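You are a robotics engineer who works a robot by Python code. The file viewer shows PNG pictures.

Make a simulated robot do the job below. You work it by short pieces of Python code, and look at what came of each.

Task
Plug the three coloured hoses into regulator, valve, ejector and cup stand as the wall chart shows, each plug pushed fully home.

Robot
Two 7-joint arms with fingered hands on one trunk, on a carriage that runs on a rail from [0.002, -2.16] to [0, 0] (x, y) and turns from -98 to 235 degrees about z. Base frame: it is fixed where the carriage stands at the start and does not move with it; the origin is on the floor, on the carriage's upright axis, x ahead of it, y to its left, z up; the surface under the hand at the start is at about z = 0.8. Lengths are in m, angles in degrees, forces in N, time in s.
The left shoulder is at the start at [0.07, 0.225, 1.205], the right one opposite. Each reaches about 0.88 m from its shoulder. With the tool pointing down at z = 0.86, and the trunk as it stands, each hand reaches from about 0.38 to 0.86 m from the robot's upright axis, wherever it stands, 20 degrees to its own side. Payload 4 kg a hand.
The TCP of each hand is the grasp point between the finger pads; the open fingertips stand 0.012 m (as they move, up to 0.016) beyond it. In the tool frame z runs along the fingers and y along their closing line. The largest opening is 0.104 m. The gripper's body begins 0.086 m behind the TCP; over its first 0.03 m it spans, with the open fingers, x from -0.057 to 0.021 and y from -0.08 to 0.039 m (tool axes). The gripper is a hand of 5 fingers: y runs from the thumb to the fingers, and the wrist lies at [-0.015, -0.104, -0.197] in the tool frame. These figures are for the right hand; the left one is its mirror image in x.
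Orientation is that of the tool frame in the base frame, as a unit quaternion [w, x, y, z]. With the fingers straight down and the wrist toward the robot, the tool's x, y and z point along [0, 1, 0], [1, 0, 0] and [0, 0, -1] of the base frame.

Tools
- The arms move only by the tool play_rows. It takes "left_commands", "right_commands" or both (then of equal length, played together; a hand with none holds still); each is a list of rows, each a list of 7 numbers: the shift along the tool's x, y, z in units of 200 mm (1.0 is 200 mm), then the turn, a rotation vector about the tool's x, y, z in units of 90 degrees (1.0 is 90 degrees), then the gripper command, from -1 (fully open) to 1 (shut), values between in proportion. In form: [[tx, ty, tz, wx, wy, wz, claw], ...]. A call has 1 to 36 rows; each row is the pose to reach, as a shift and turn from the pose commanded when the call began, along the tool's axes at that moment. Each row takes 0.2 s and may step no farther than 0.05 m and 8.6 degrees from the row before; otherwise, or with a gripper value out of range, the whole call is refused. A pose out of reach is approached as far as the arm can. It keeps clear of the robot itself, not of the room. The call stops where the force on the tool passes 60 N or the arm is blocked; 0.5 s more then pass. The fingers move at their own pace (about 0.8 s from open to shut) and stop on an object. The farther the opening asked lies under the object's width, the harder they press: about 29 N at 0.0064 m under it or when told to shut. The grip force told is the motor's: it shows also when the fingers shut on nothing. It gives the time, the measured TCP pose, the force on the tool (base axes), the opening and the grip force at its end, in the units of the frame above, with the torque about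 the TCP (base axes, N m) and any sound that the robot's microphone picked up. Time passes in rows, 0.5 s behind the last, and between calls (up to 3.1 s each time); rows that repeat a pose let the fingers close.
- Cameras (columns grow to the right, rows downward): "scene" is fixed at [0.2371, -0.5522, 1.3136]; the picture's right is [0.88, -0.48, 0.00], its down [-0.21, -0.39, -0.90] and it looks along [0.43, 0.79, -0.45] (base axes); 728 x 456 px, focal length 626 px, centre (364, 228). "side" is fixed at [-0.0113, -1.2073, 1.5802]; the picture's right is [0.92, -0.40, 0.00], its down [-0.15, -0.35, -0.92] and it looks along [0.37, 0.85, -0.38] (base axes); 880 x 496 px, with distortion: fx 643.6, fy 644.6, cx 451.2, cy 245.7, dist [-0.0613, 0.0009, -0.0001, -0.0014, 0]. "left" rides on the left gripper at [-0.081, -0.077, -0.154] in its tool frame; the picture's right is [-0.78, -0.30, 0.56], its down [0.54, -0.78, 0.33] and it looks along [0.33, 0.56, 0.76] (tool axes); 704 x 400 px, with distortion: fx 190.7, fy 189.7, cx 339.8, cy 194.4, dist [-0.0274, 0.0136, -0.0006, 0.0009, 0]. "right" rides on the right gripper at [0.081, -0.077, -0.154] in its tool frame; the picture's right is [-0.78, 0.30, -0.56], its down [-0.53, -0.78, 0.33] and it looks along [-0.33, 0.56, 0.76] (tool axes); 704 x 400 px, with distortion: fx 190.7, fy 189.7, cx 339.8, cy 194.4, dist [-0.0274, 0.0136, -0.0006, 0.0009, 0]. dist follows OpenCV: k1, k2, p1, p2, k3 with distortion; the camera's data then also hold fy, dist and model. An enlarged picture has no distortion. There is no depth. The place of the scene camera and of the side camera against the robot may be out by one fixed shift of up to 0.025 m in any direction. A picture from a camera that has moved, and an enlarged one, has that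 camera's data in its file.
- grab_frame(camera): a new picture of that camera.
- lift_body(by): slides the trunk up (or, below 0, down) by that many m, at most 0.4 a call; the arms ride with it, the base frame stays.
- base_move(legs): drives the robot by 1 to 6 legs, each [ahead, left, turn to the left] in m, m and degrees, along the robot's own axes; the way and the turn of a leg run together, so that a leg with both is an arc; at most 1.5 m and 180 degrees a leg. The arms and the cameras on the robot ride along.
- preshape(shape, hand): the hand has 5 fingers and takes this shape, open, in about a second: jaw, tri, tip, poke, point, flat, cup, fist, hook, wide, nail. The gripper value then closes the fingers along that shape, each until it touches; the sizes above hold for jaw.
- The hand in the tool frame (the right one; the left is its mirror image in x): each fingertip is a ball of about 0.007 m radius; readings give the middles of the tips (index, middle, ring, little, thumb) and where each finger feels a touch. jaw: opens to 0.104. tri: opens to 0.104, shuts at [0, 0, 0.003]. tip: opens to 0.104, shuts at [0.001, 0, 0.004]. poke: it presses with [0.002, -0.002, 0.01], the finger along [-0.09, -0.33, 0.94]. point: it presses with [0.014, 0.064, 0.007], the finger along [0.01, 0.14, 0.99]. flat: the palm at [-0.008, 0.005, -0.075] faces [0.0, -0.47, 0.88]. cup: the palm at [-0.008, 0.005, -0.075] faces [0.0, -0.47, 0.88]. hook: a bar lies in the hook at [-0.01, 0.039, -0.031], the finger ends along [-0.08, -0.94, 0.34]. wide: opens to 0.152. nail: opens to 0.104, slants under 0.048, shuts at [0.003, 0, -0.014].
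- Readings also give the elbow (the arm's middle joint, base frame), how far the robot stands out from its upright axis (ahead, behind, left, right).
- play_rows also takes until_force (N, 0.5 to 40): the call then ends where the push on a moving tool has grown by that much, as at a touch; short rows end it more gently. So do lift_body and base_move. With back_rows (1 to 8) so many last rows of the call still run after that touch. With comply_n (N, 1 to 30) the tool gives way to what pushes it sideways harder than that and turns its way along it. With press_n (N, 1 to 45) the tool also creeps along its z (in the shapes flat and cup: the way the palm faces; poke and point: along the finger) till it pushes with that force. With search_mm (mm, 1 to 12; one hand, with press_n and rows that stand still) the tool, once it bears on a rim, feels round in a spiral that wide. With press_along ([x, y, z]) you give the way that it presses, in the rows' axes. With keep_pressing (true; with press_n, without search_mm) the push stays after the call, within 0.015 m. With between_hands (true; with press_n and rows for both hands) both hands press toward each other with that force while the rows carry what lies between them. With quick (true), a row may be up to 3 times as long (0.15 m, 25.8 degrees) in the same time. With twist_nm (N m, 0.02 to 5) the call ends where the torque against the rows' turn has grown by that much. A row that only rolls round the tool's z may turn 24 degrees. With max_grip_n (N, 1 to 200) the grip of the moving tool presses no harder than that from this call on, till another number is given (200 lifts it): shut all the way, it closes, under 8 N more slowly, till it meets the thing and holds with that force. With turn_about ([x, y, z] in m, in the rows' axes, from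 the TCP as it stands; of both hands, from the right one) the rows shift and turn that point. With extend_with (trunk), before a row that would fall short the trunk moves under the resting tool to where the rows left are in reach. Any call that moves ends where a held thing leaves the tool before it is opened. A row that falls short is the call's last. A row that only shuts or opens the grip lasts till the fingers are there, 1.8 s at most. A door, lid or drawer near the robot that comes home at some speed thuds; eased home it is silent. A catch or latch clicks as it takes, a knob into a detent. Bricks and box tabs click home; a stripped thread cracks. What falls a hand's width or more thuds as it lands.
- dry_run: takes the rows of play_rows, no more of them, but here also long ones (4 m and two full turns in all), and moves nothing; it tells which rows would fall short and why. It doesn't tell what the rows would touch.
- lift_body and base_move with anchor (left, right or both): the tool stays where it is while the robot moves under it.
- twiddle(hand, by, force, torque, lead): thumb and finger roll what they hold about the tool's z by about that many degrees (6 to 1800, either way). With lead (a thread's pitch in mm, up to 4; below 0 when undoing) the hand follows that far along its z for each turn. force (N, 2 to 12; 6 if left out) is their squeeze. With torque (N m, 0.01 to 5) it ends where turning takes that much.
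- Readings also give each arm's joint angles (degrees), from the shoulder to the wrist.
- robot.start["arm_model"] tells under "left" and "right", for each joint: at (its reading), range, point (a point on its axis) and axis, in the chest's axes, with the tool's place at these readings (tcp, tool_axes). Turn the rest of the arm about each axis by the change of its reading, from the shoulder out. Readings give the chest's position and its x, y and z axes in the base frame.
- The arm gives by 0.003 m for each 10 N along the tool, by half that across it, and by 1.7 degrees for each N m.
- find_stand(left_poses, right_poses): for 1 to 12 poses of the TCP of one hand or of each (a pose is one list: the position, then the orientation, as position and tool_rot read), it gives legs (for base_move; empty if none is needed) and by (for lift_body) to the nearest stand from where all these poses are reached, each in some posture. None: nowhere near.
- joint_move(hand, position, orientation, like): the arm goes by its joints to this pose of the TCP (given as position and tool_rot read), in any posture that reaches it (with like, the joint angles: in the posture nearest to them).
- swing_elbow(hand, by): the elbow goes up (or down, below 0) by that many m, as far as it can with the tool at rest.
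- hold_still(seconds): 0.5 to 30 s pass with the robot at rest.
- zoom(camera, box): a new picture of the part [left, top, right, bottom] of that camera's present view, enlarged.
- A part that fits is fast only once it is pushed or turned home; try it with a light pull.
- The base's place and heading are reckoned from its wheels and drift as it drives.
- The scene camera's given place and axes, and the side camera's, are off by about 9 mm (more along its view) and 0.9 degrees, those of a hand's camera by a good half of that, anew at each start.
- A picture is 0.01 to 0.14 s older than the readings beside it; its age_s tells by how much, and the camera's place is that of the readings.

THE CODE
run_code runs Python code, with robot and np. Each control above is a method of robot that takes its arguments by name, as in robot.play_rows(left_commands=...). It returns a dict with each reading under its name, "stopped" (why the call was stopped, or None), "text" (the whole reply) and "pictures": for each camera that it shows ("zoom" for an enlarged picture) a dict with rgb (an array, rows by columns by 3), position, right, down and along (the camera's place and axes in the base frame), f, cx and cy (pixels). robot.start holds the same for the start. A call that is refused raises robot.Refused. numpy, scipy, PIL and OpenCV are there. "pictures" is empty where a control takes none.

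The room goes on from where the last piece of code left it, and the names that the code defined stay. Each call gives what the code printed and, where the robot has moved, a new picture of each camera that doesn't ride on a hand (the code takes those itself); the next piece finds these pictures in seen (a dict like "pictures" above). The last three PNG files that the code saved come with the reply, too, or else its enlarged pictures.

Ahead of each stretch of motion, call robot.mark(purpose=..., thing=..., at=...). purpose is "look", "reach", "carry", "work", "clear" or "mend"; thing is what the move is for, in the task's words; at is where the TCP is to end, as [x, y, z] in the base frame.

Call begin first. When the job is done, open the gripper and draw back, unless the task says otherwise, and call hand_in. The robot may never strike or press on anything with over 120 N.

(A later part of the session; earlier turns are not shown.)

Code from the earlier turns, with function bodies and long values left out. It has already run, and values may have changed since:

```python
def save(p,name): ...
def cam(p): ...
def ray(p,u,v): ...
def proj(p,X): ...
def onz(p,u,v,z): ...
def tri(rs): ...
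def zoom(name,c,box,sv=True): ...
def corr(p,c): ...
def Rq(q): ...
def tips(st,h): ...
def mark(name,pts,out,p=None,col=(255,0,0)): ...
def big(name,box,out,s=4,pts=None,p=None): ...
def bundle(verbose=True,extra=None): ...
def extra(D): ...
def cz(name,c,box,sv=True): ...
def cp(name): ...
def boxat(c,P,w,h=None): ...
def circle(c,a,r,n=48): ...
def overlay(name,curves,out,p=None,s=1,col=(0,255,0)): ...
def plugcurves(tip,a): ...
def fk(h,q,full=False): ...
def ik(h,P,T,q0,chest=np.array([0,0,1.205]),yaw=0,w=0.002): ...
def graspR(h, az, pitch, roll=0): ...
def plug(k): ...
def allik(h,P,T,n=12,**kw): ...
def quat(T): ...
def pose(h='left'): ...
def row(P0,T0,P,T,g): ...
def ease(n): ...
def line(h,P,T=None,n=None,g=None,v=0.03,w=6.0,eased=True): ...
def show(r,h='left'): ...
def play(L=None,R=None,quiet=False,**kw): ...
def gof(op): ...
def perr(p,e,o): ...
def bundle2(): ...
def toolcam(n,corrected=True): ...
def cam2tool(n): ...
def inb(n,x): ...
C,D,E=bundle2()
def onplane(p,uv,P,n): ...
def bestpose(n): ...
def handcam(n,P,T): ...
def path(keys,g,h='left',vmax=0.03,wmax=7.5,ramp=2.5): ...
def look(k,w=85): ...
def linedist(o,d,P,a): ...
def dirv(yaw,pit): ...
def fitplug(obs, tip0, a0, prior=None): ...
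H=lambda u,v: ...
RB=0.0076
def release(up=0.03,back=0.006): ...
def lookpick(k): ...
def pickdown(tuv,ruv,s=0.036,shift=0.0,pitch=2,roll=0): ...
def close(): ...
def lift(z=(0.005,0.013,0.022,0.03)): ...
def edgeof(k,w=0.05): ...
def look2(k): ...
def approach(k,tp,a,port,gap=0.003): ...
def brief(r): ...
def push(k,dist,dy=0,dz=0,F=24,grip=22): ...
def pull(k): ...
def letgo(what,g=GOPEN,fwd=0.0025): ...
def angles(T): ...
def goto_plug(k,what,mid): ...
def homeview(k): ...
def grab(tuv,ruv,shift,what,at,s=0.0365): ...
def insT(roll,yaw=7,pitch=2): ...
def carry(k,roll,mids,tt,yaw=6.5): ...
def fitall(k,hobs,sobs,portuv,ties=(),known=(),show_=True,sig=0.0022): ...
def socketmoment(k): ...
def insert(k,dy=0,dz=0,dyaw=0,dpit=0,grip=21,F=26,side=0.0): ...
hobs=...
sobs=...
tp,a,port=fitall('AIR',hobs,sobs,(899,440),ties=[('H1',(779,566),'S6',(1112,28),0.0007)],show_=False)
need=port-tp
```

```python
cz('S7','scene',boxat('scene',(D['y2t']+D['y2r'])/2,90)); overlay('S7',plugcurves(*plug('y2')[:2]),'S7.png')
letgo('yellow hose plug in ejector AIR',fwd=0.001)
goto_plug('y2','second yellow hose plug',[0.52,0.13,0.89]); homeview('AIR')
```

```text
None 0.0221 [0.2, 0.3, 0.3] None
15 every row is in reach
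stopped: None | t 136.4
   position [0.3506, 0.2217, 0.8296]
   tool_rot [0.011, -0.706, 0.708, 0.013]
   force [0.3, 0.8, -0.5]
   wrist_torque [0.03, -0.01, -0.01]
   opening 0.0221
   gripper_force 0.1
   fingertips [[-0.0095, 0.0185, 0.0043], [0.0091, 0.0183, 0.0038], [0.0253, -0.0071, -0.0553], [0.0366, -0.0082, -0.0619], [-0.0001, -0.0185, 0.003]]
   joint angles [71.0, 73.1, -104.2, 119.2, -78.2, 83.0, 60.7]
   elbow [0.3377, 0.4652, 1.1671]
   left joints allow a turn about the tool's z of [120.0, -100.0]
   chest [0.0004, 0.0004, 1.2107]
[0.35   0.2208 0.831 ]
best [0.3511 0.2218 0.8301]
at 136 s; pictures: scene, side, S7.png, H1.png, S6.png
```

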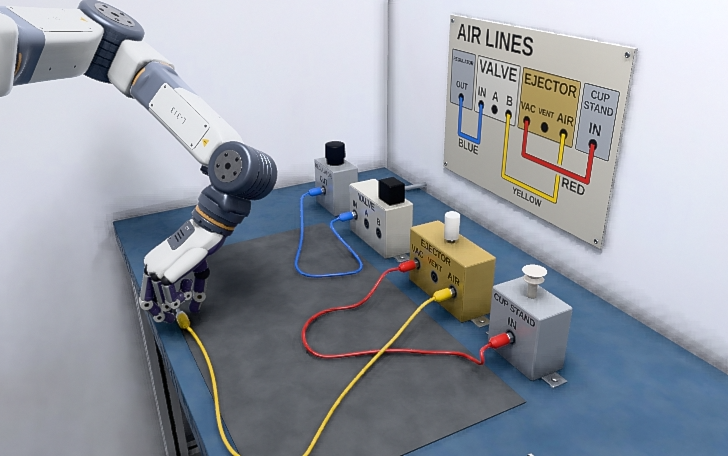

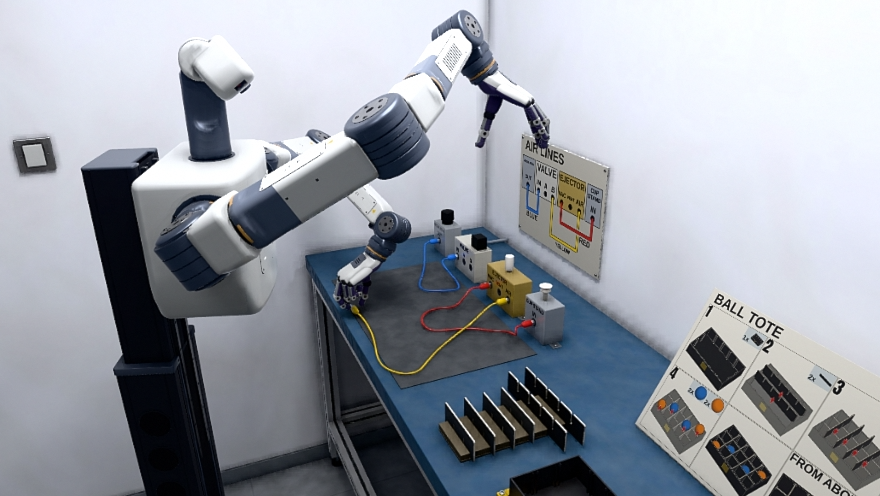

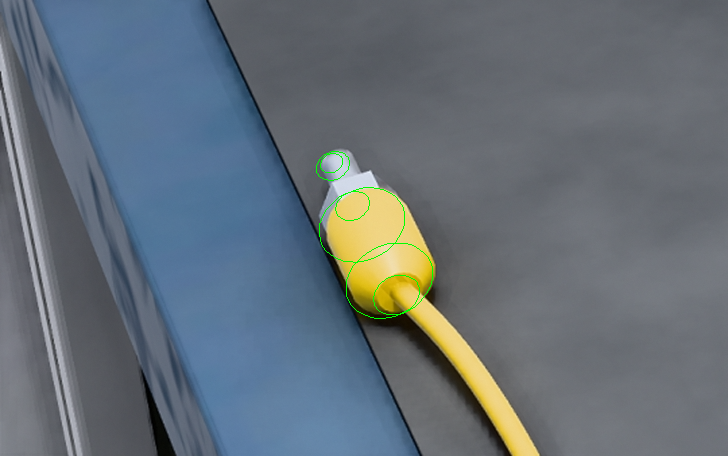

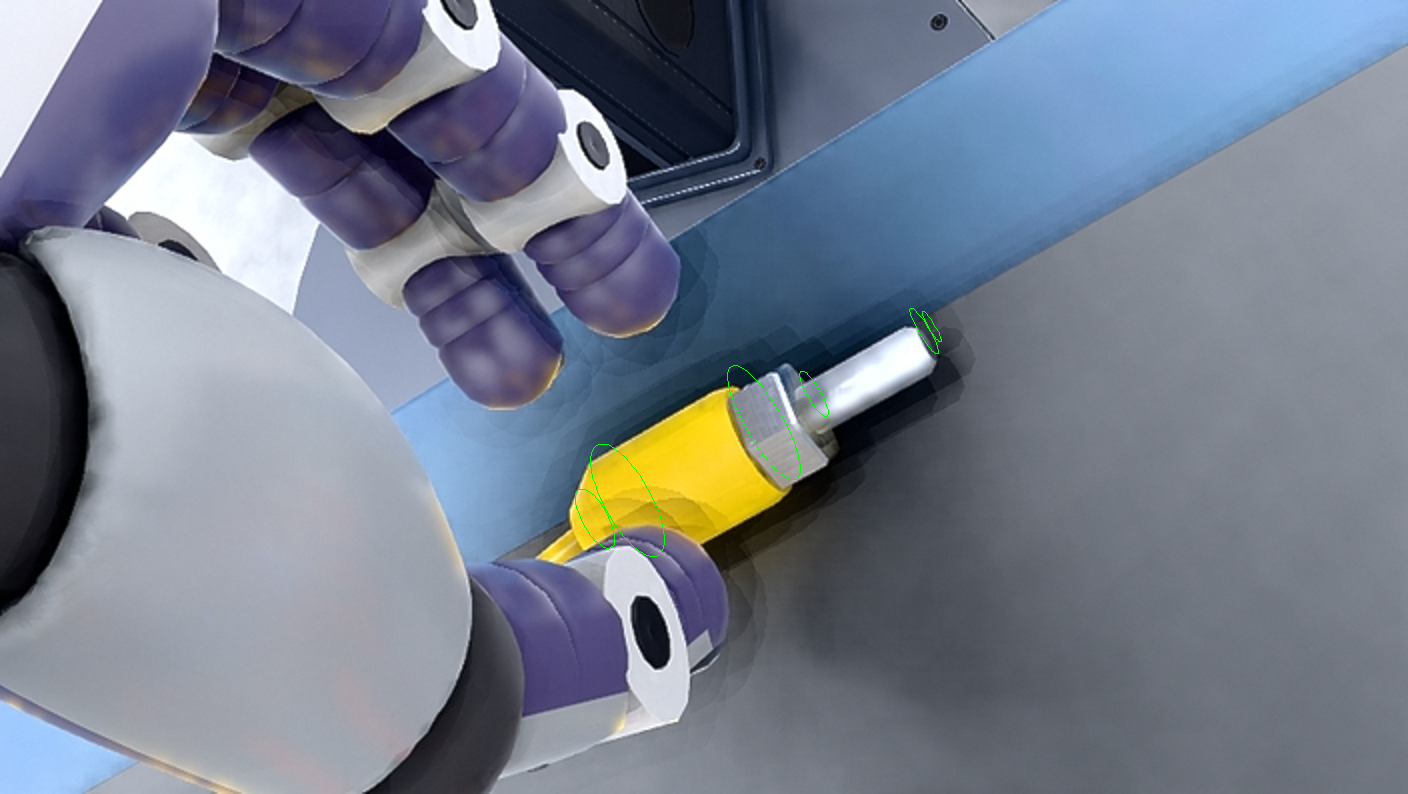

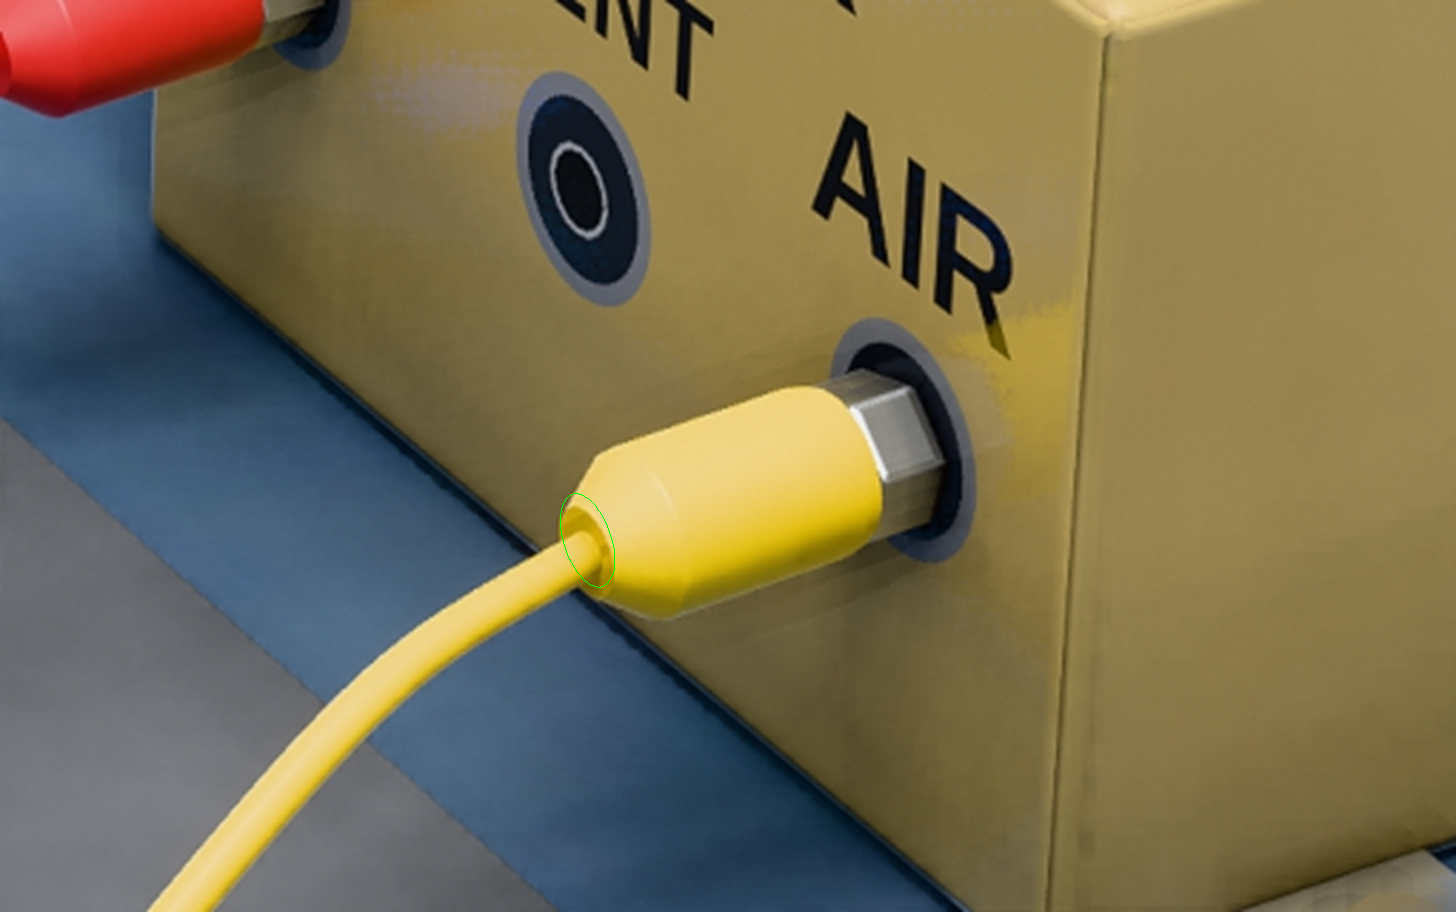

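```python
az=grab((928,344),(586,532),0.0002,'second yellow plug to valve B',[0.654,0.276,0.847],s=0.037)
```

```text
len 0.04845543642649014 tip [0.3517 0.256  0.8091] az 89.2138618259987 delta [ 0.0003 -0.0028 -0.021 ]
stopped: stopped in row 8 (left hand): the force on the tool changed by as much as was asked; the commanded pose now lies on the row's line, as far along as the tool got | t 138.6
   position [0.3494, 0.2175, 0.8138]
   tool_rot [0.012, -0.704, 0.71, 0.013]
   force [-0.5, 1.0, 0.4]
   wrist_torque [0.0, 0.0, 0.01]
   opening 0.0226
   gripper_force 0.0
   fingertips [[-0.0095, 0.0185, 0.0043], [0.0091, 0.0183, 0.0038], [0.0253, -0.0071, -0.0553], [0.0366, -0.0082, -0.0619], [-0.0001, -0.0185, 0.003]]
   joint angles [69.1, 71.4, -104.8, 117.9, -79.7, 81.2, 60.3]
   elbow [0.3449, 0.459, 1.1603]
   left joints allow a turn about the tool's z of [130.0, -100.0]
   stopped in row 8 (left hand) the force on the tool changed by as much as was asked; the commanded pose now lies on the row's line, as far along as the tool got
   chest [0.0004, 0.0005, 1.2107]
stopped: None | t 140.4
   position [0.3495, 0.2175, 0.8143]
   tool_rot [0.013, -0.703, 0.711, 0.012]
   force [1.2, -0.5, 5.3]
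   wrist_torque [0.02, -0.11, -0.01]
   opening 0.0044
   gripper_force 9.7
   fingertips [[-0.0091, 0.0076, 0.0039], [0.0092, 0.0075, 0.0043], [0.025, -0.0073, -0.0602], [0.036, -0.0069, -0.0655], [0.0005, -0.0149, 0.0034]]
   joint angles [69.1, 71.5, -104.7, 118.0, -79.8, 81.1, 60.5]
   elbow [0.3424, 0.4572, 1.1626]
   left_mean force [1.51, 0.25, 4.51]
   left_touch [[-0.0096, 0.0043, 0.005], [0.0063, 0.003, 0.0045], None, None, [-0.0015, -0.0124, 0.0052]]
   right_mean force [0.04, -0.06, 0.06]
   left joints allow a turn about the tool's z of [130.0, -100.0]
   chest [0.0001, 0.0002, 1.2107]
stopped: None | t 141.6
   position [0.3492, 0.2176, 0.8432]
   tool_rot [0.012, -0.703, 0.711, 0.012]
   force [0.0, -0.2, -0.4]
   wrist_torque [-0.02, 0.05, -0.04]
   opening 0.005
   gripper_force 7.2
   fingertips [[-0.01, 0.0083, 0.0043], [0.0093, 0.0085, 0.0042], [0.0245, -0.0058, -0.0655], [0.0371, -0.0052, -0.0699], [-0.0004, -0.0151, 0.0031]]
   joint angles [71.4, 73.6, -102.7, 121.0, -77.6, 84.6, 61.9]
   elbow [0.3385, 0.4666, 1.1709]
   left_touch [[-0.0094, 0.0039, 0.0046], [0.0052, 0.0039, 0.0053], None, None, [-0.0009, -0.0096, 0.0043]]
   left joints allow a turn about the tool's z of [110.0, -110.0]
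   chest [0.0002, 0.0005, 1.2107]
at 142 s; pictures: scene, side, H2.png
```

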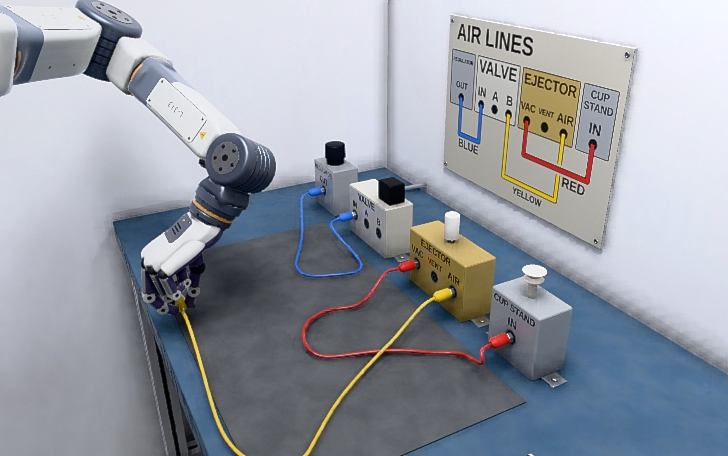

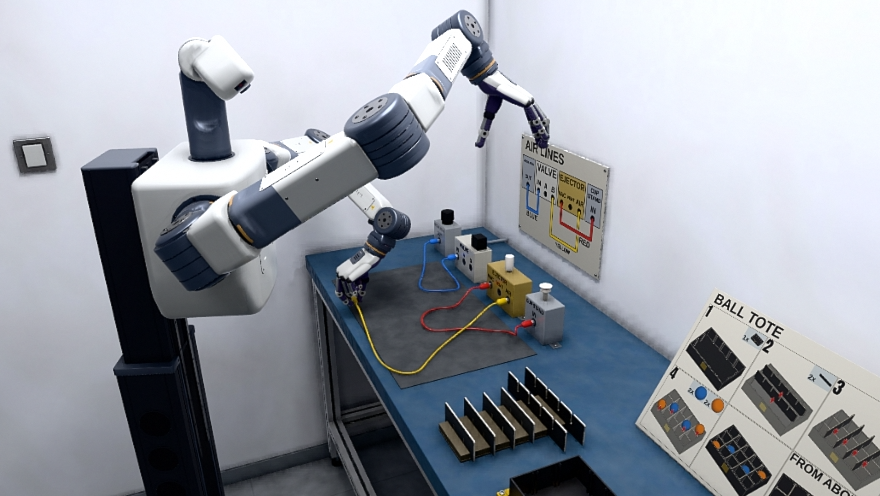

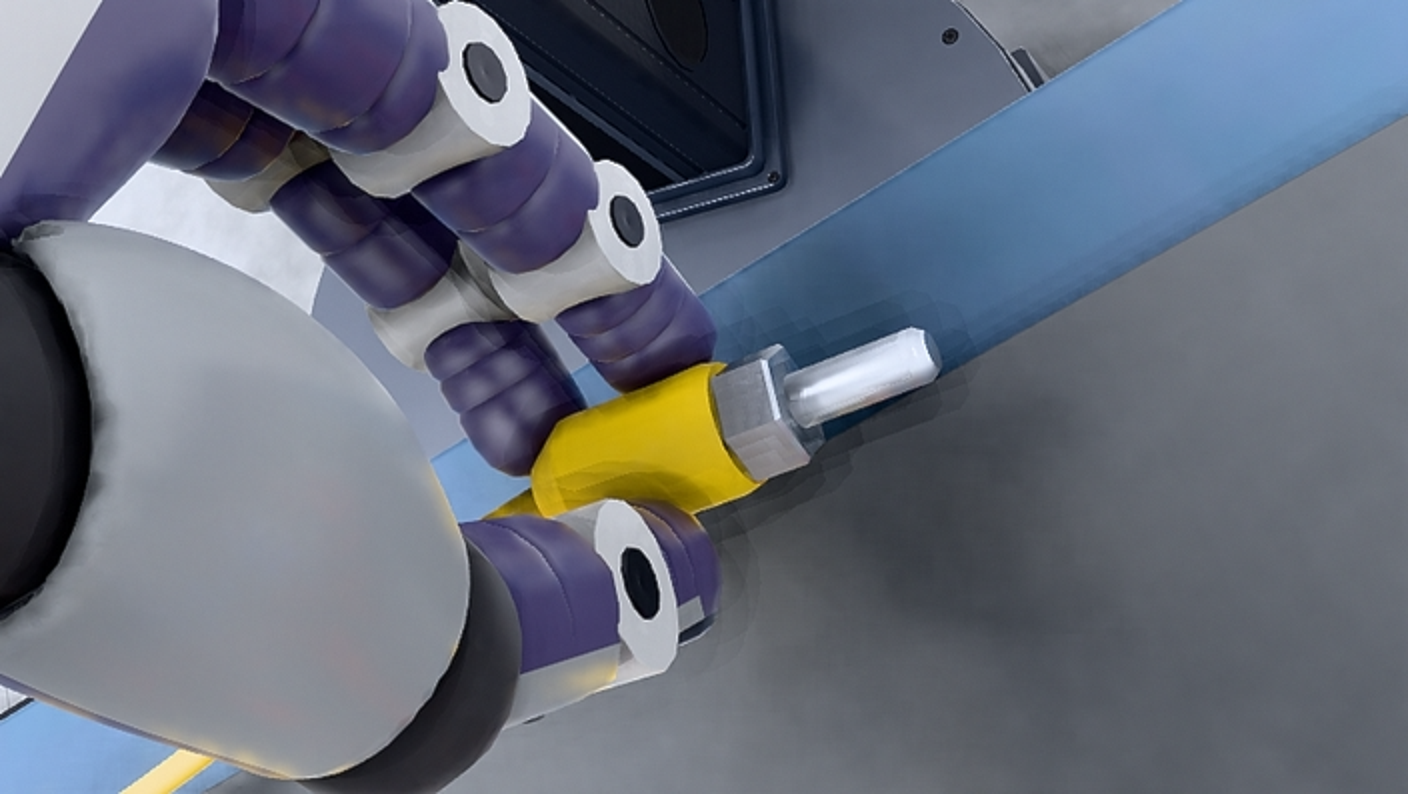

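```python
carry('vB',0,[(0.45,[0.50,0.25,0.875],0.48),(0.84,[0.63,0.276,0.855],0.9)],np.array([-0.038,-0.0078,0.0065]),yaw=8.0)
```

```text
13 every row is in reach
stopped: None | t 144.7
   position [0.6521, 0.2782, 0.8455]
   tool_rot [0.016, -0.069, 0.997, 0.0]
   force [-0.4, -0.1, -0.7]
   wrist_torque [0.0, 0.01, 0.02]
   opening 0.0047
   gripper_force 9.4
   fingertips [[-0.0091, 0.008, 0.0041], [0.0092, 0.0084, 0.0044], [0.0253, -0.0034, -0.0646], [0.0371, -0.0052, -0.0699], [0.0002, -0.0148, 0.0034]]
   joint angles [81.9, 51.9, -107.0, 78.6, -112.8, 95.9, -32.2]
   elbow [0.4258, 0.3682, 1.1737]
   left_touch [[-0.0088, 0.0038, 0.0041], [0.0075, 0.0027, 0.0049], None, None, [-0.0008, -0.011, 0.0039]]
   left joints allow a turn about the tool's z of [120.0, -220.0]
   chest [0.0005, 0.0004, 1.2107]
[0.6523 0.2781 0.8466]
best [0.652  0.2793 0.8458]
at 145 s; pictures: scene, side, H1.png, S6.png, H3.png
```

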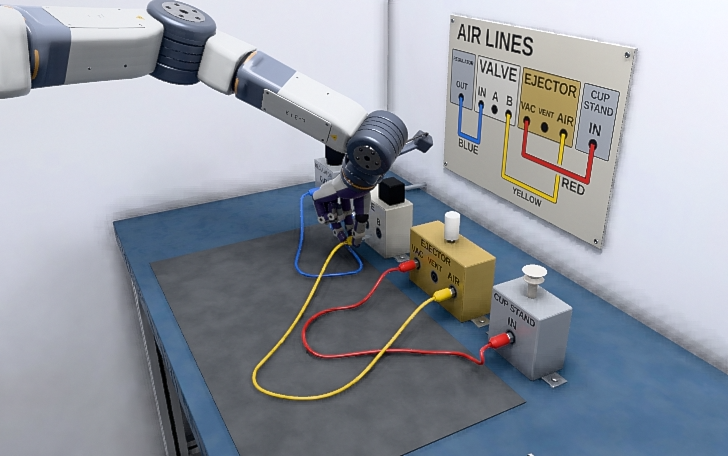

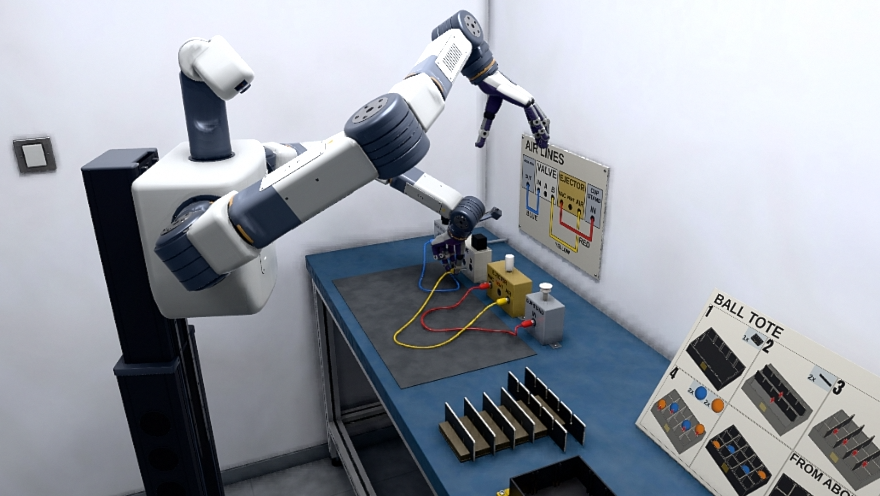

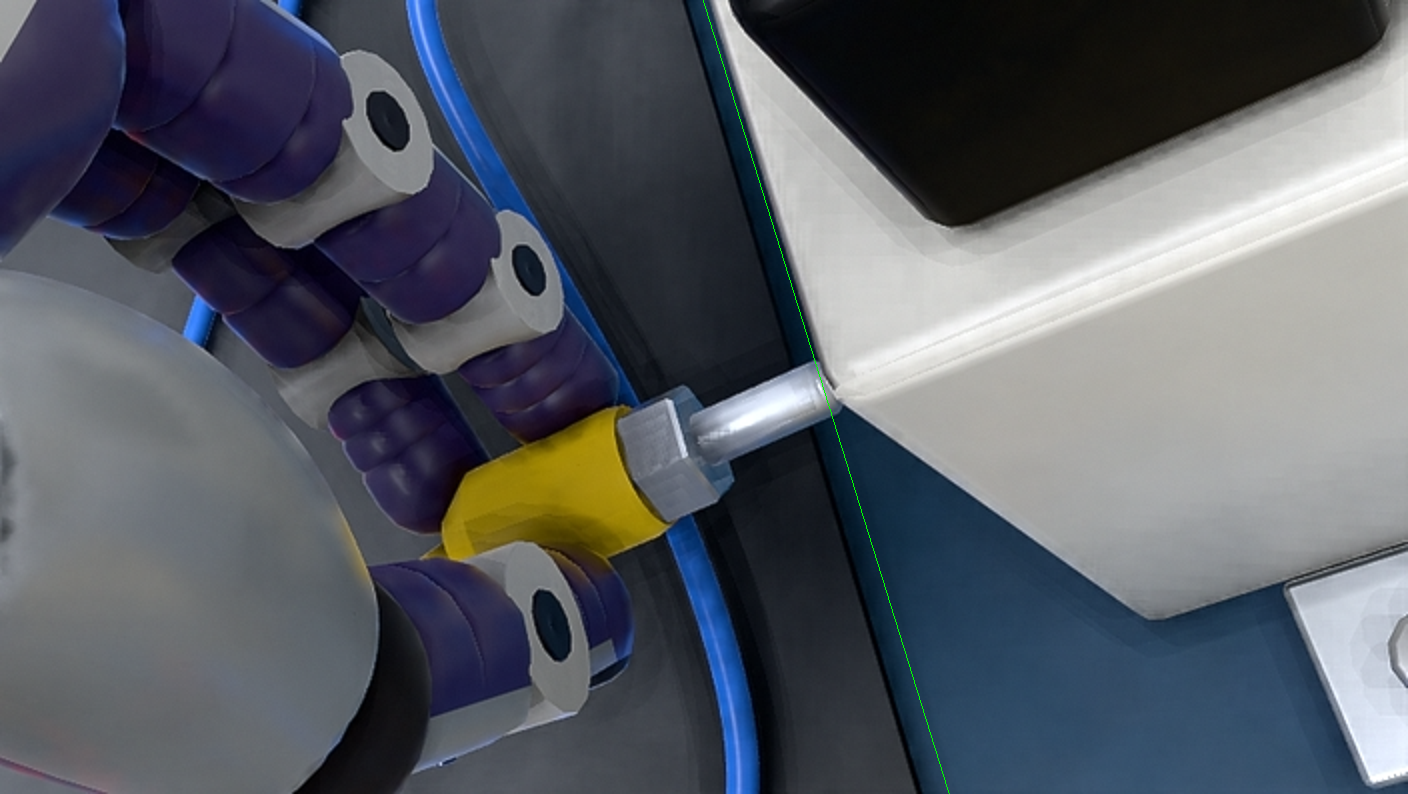

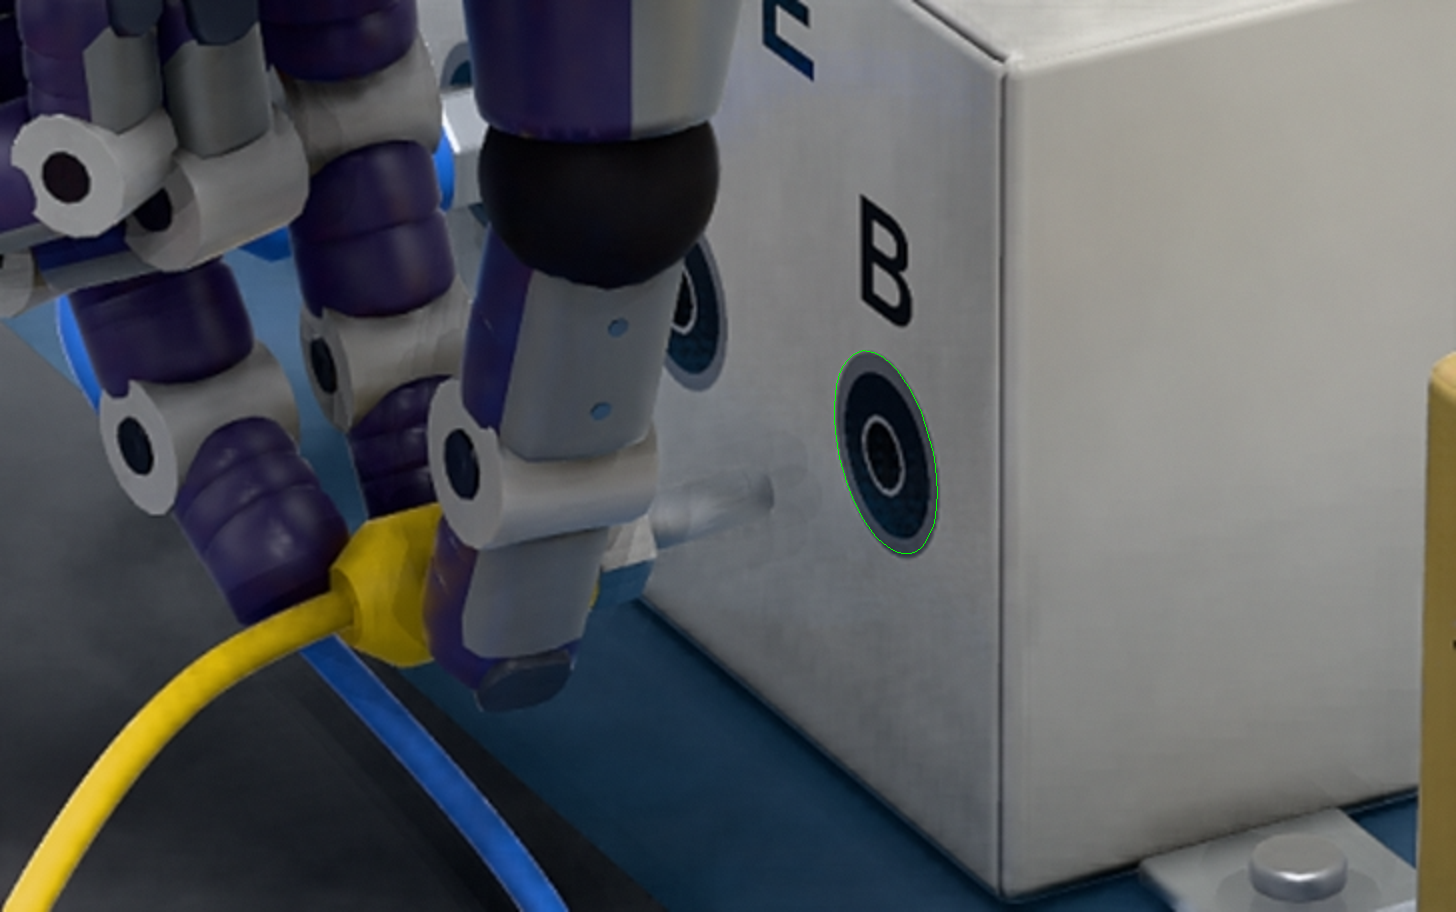

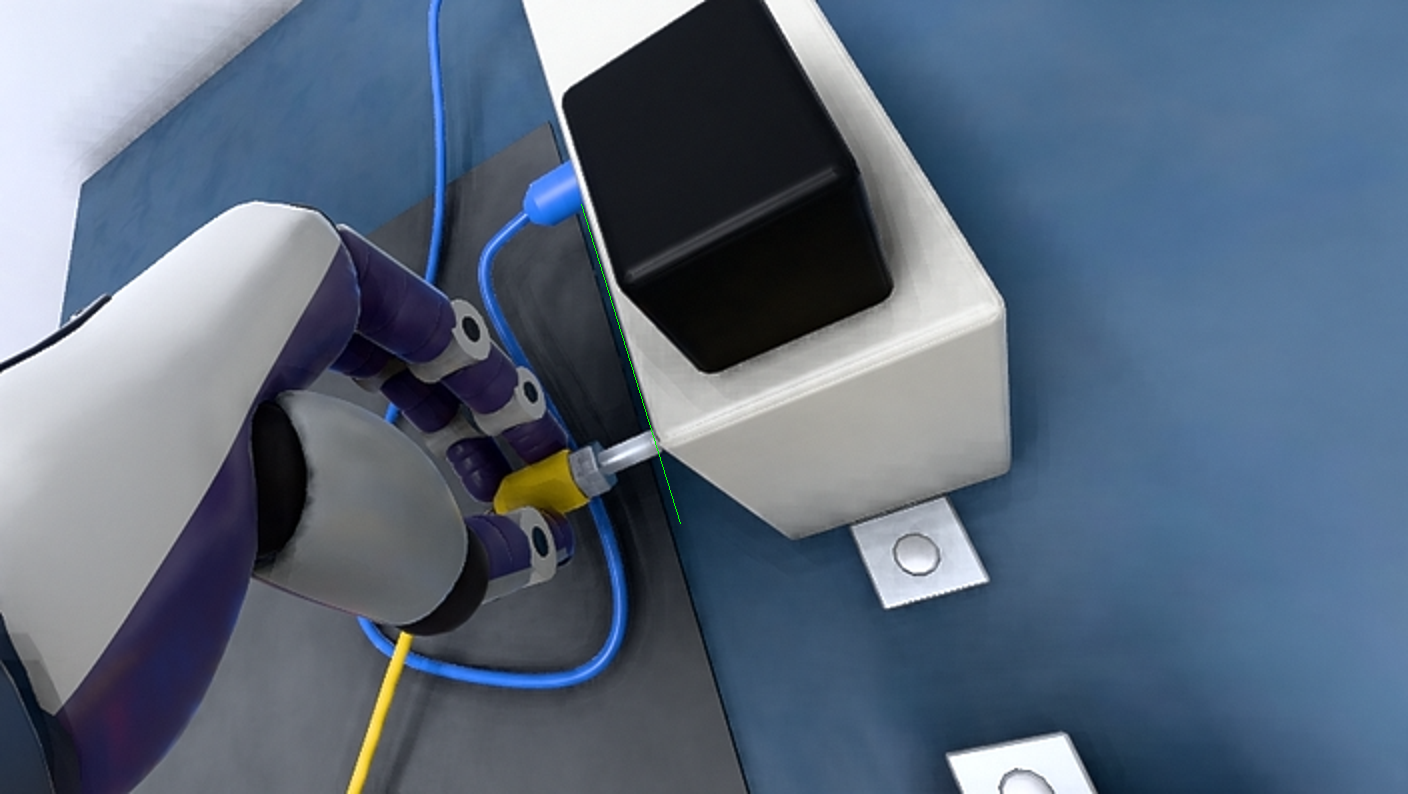

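```python
hobs=[((832,385),'c',0),((708,436),'c',0.016),((800,366),'e',.003),((815,420),'e',.003),((712,407),'e',.003),((730,459),'e',.003),((600,410),'e',RB),((490,459),'e',RB),((650,537),'e',RB)]
sobs=[((764,493),'c',0),((675,488),'e',.003),((680,543),'e',.003),((745,470),'e',.003),((745,524),'e',.003),((343,606),'c',0.048),((410,509),'e',RB),((420,664),'e',RB)]
tp,a,port=fitall('vB',hobs,sobs,(885,456),ties=[('H1',(836,393),'S6',(1008,63),0.0006)],known=[('H3',(917,554),D['boltV'])])
need=port-tp
if abs(need[1])<0.005 and abs(need[2])<0.005:
    robot.mark(purpose='work',thing='yellow hose plug into valve B',at=[0.683,0.278,0.848])
    approach('vB',tp,a,port)
```

```text
resid [-0.2 -0.7 -0.1 -0.4  1.5  0.8  0.4 -1.3 -0.7 -0.1 -0.9 -0.8  0.1 -0.6 -0.2 -1.  -0.2  0.  -0.2 -1.2 -1.1 -1.5 -1.6 -0.  -0.1 -0.1 -0.4 -0.4  0.4 -0.2 -0.2
 -0.8 -0.3 -0.   0.5]
ties [array([0.7048, 0.2525, 0.8934])]
tip [0.6904 0.2763 0.8401] yaw 1.5454015267986085 pitch 0.008842168734456143 off [-0.0004 -0.0016 -0.0001] port [0.7042 0.2758 0.841 ] need [ 0.0138 -0.0004  0.0009] tool [-0.038  -0.0068  0.0068]
stopped: None | t 145.8
   position [0.6612, 0.2803, 0.847]
   tool_rot [0.016, -0.058, 0.998, 0.0]
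   force [0.6, -0.1, 0.1]
   wrist_torque [0.0, -0.01, 0.01]
   opening 0.0047
   gripper_force 9.8
   fingertips [[-0.0091, 0.008, 0.0041], [0.0092, 0.0084, 0.0044], [0.0253, -0.0034, -0.0646], [0.0371, -0.0052, -0.0699], [0.0002, -0.0148, 0.0034]]
   joint angles [82.0, 51.2, -107.0, 76.4, -113.3, 94.9, -34.7]
   elbow [0.4276, 0.3628, 1.1749]
   left_touch [[-0.0086, 0.0032, 0.0049], [0.0073, 0.003, 0.0044], None, None, [-0.001, -0.0106, 0.0044]]
   left joints allow a turn about the tool's z of [110.0, -220.0]
   chest [0.0004, 0.0005, 1.2107]
campose [0.6618 0.2802 0.8465]
expected tip px [[859.0577 462.585 ]] px per mm x,y,z [array([ 8.6542, -2.1967]), array([-4.8843, -3.8422]), array([-0.0281, -8.9029])]
at 146 s; pictures: scene, side, S6.png, H1.png
```

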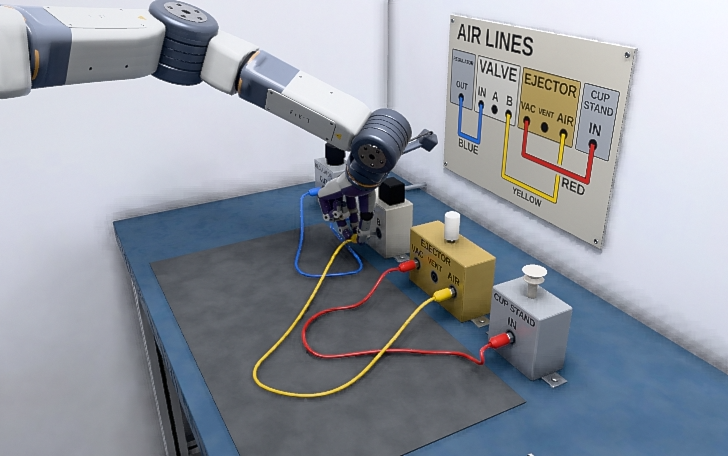

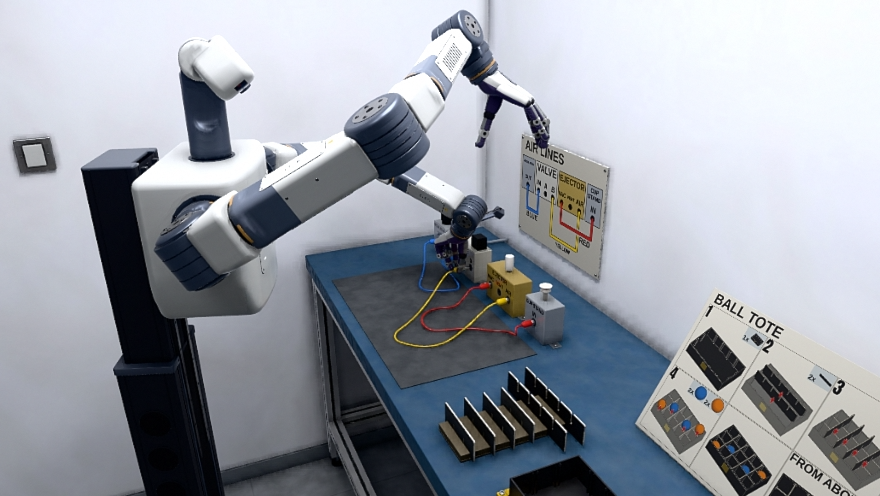

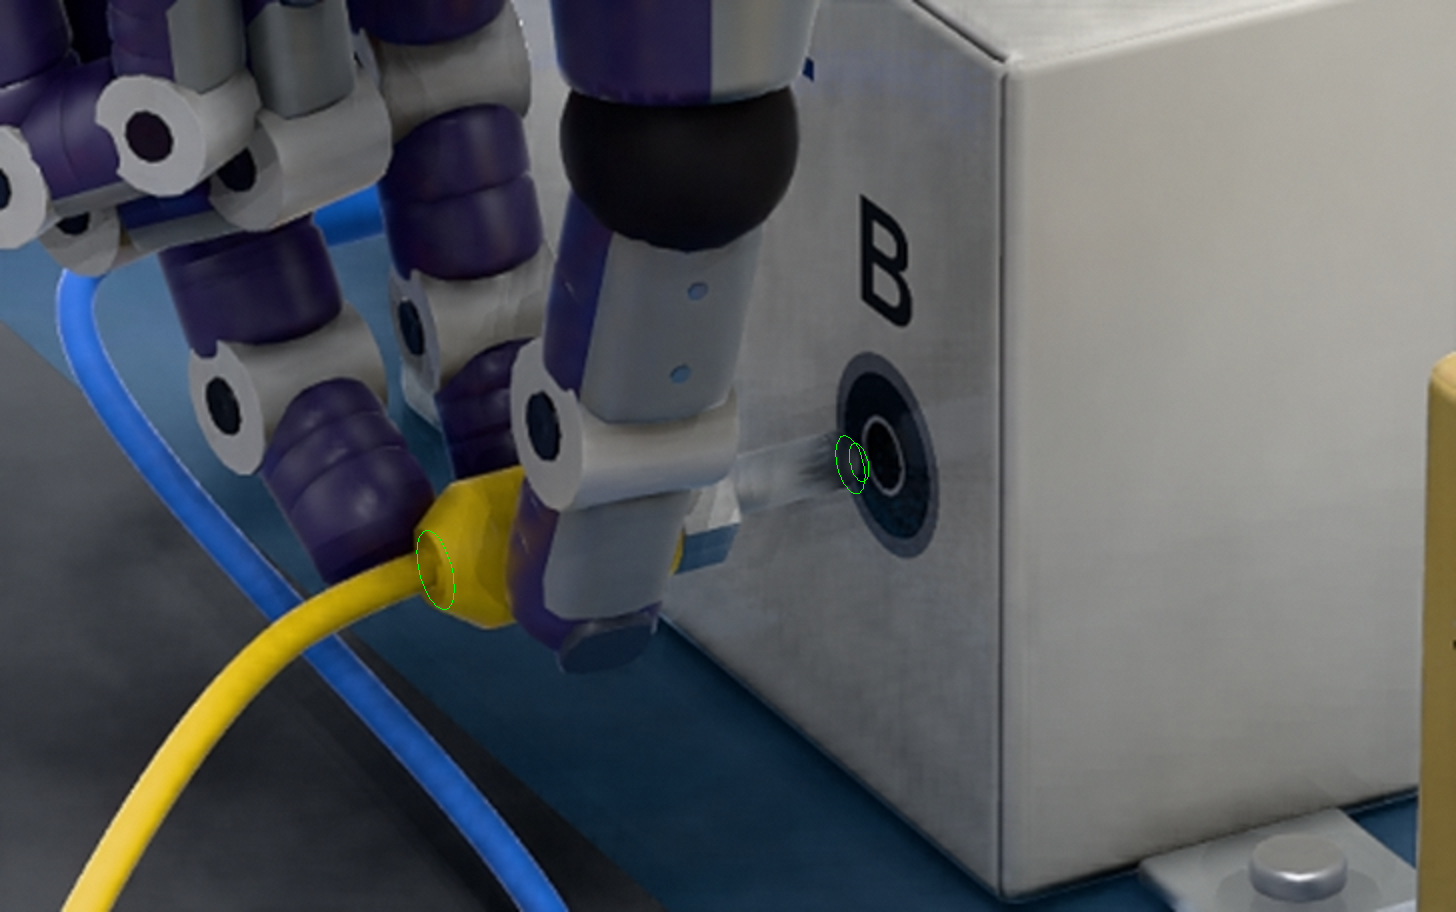

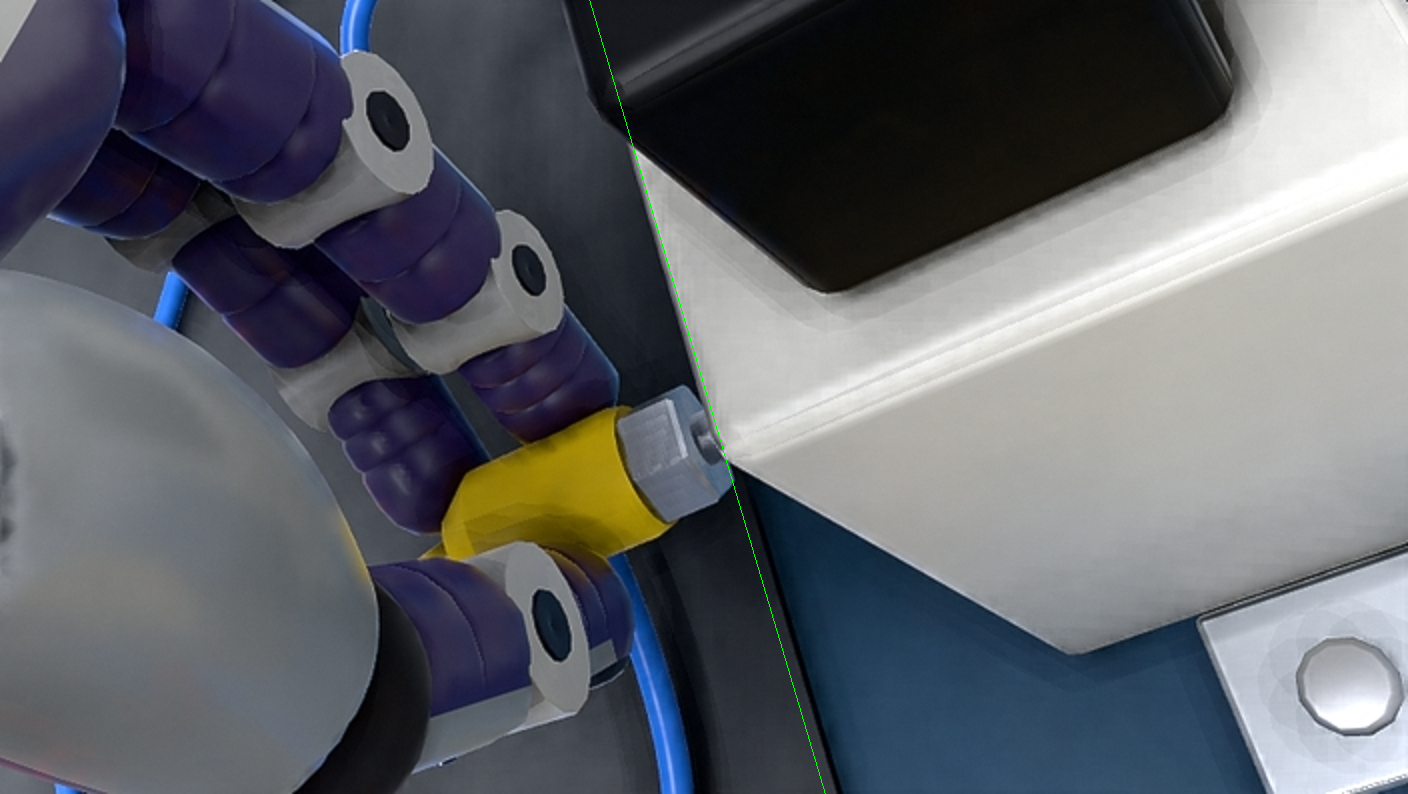

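```python
robot.mark(purpose='work',thing='yellow hose plug into valve B',at=[0.688,0.280,0.846])
ok=insert('vB', dy=-0.0004, dz=-0.0003, grip=20, side=0.001)
print(ok)
```

```text
stopped: stopped in row 9 (left hand): the force on the tool changed by as much as was asked; the commanded pose now lies on the row's line, as far along as the tool got | pos [0.6714, 0.2798, 0.848] F [-0.9, 1.5, -0.1] grip 9.7 heard None touch [[-0.0085, 0.0044, 0.0052], [0.0066, 0.003, 0.0051], None, None, [-0.0011, -0.0104, 0.0049]]
went 0.010199999999999987
stopped: stopped in row 14 (left hand): the force on the tool changed by as much as was asked; the commanded pose now lies on the row's line, as far along as the tool got | pos [0.6872, 0.279, 0.8474] F [-3.6, 1.2, 1.1] grip 20.3 heard snap touch [[-0.0105, 0.0024, 0.0054], [0.0094, 0.0059, 0.0053], None, None, [0.0049, -0.0093, 0.0033]]
[[-0.0114, 0.0062, 0.0048], [0.0075, 0.0101, 0.0052], [0.0253, -0.0034, -0.0646], [0.0371, -0.0052, -0.0699], [0.0043, -0.0134, 0.0025]] [-0.0262  0.0026  0.0149]
stopped: None | pos [0.6862, 0.2776, 0.8475] F [5.4, 2.3, 2.1] grip 19.7 heard None touch [[-0.0103, 0.0036, 0.0049], [0.0085, 0.0048, 0.0046], None, None, [0.0042, -0.0087, 0.0038]]
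True
at 153 s; pictures: scene, side, S8.png, S6.png
```

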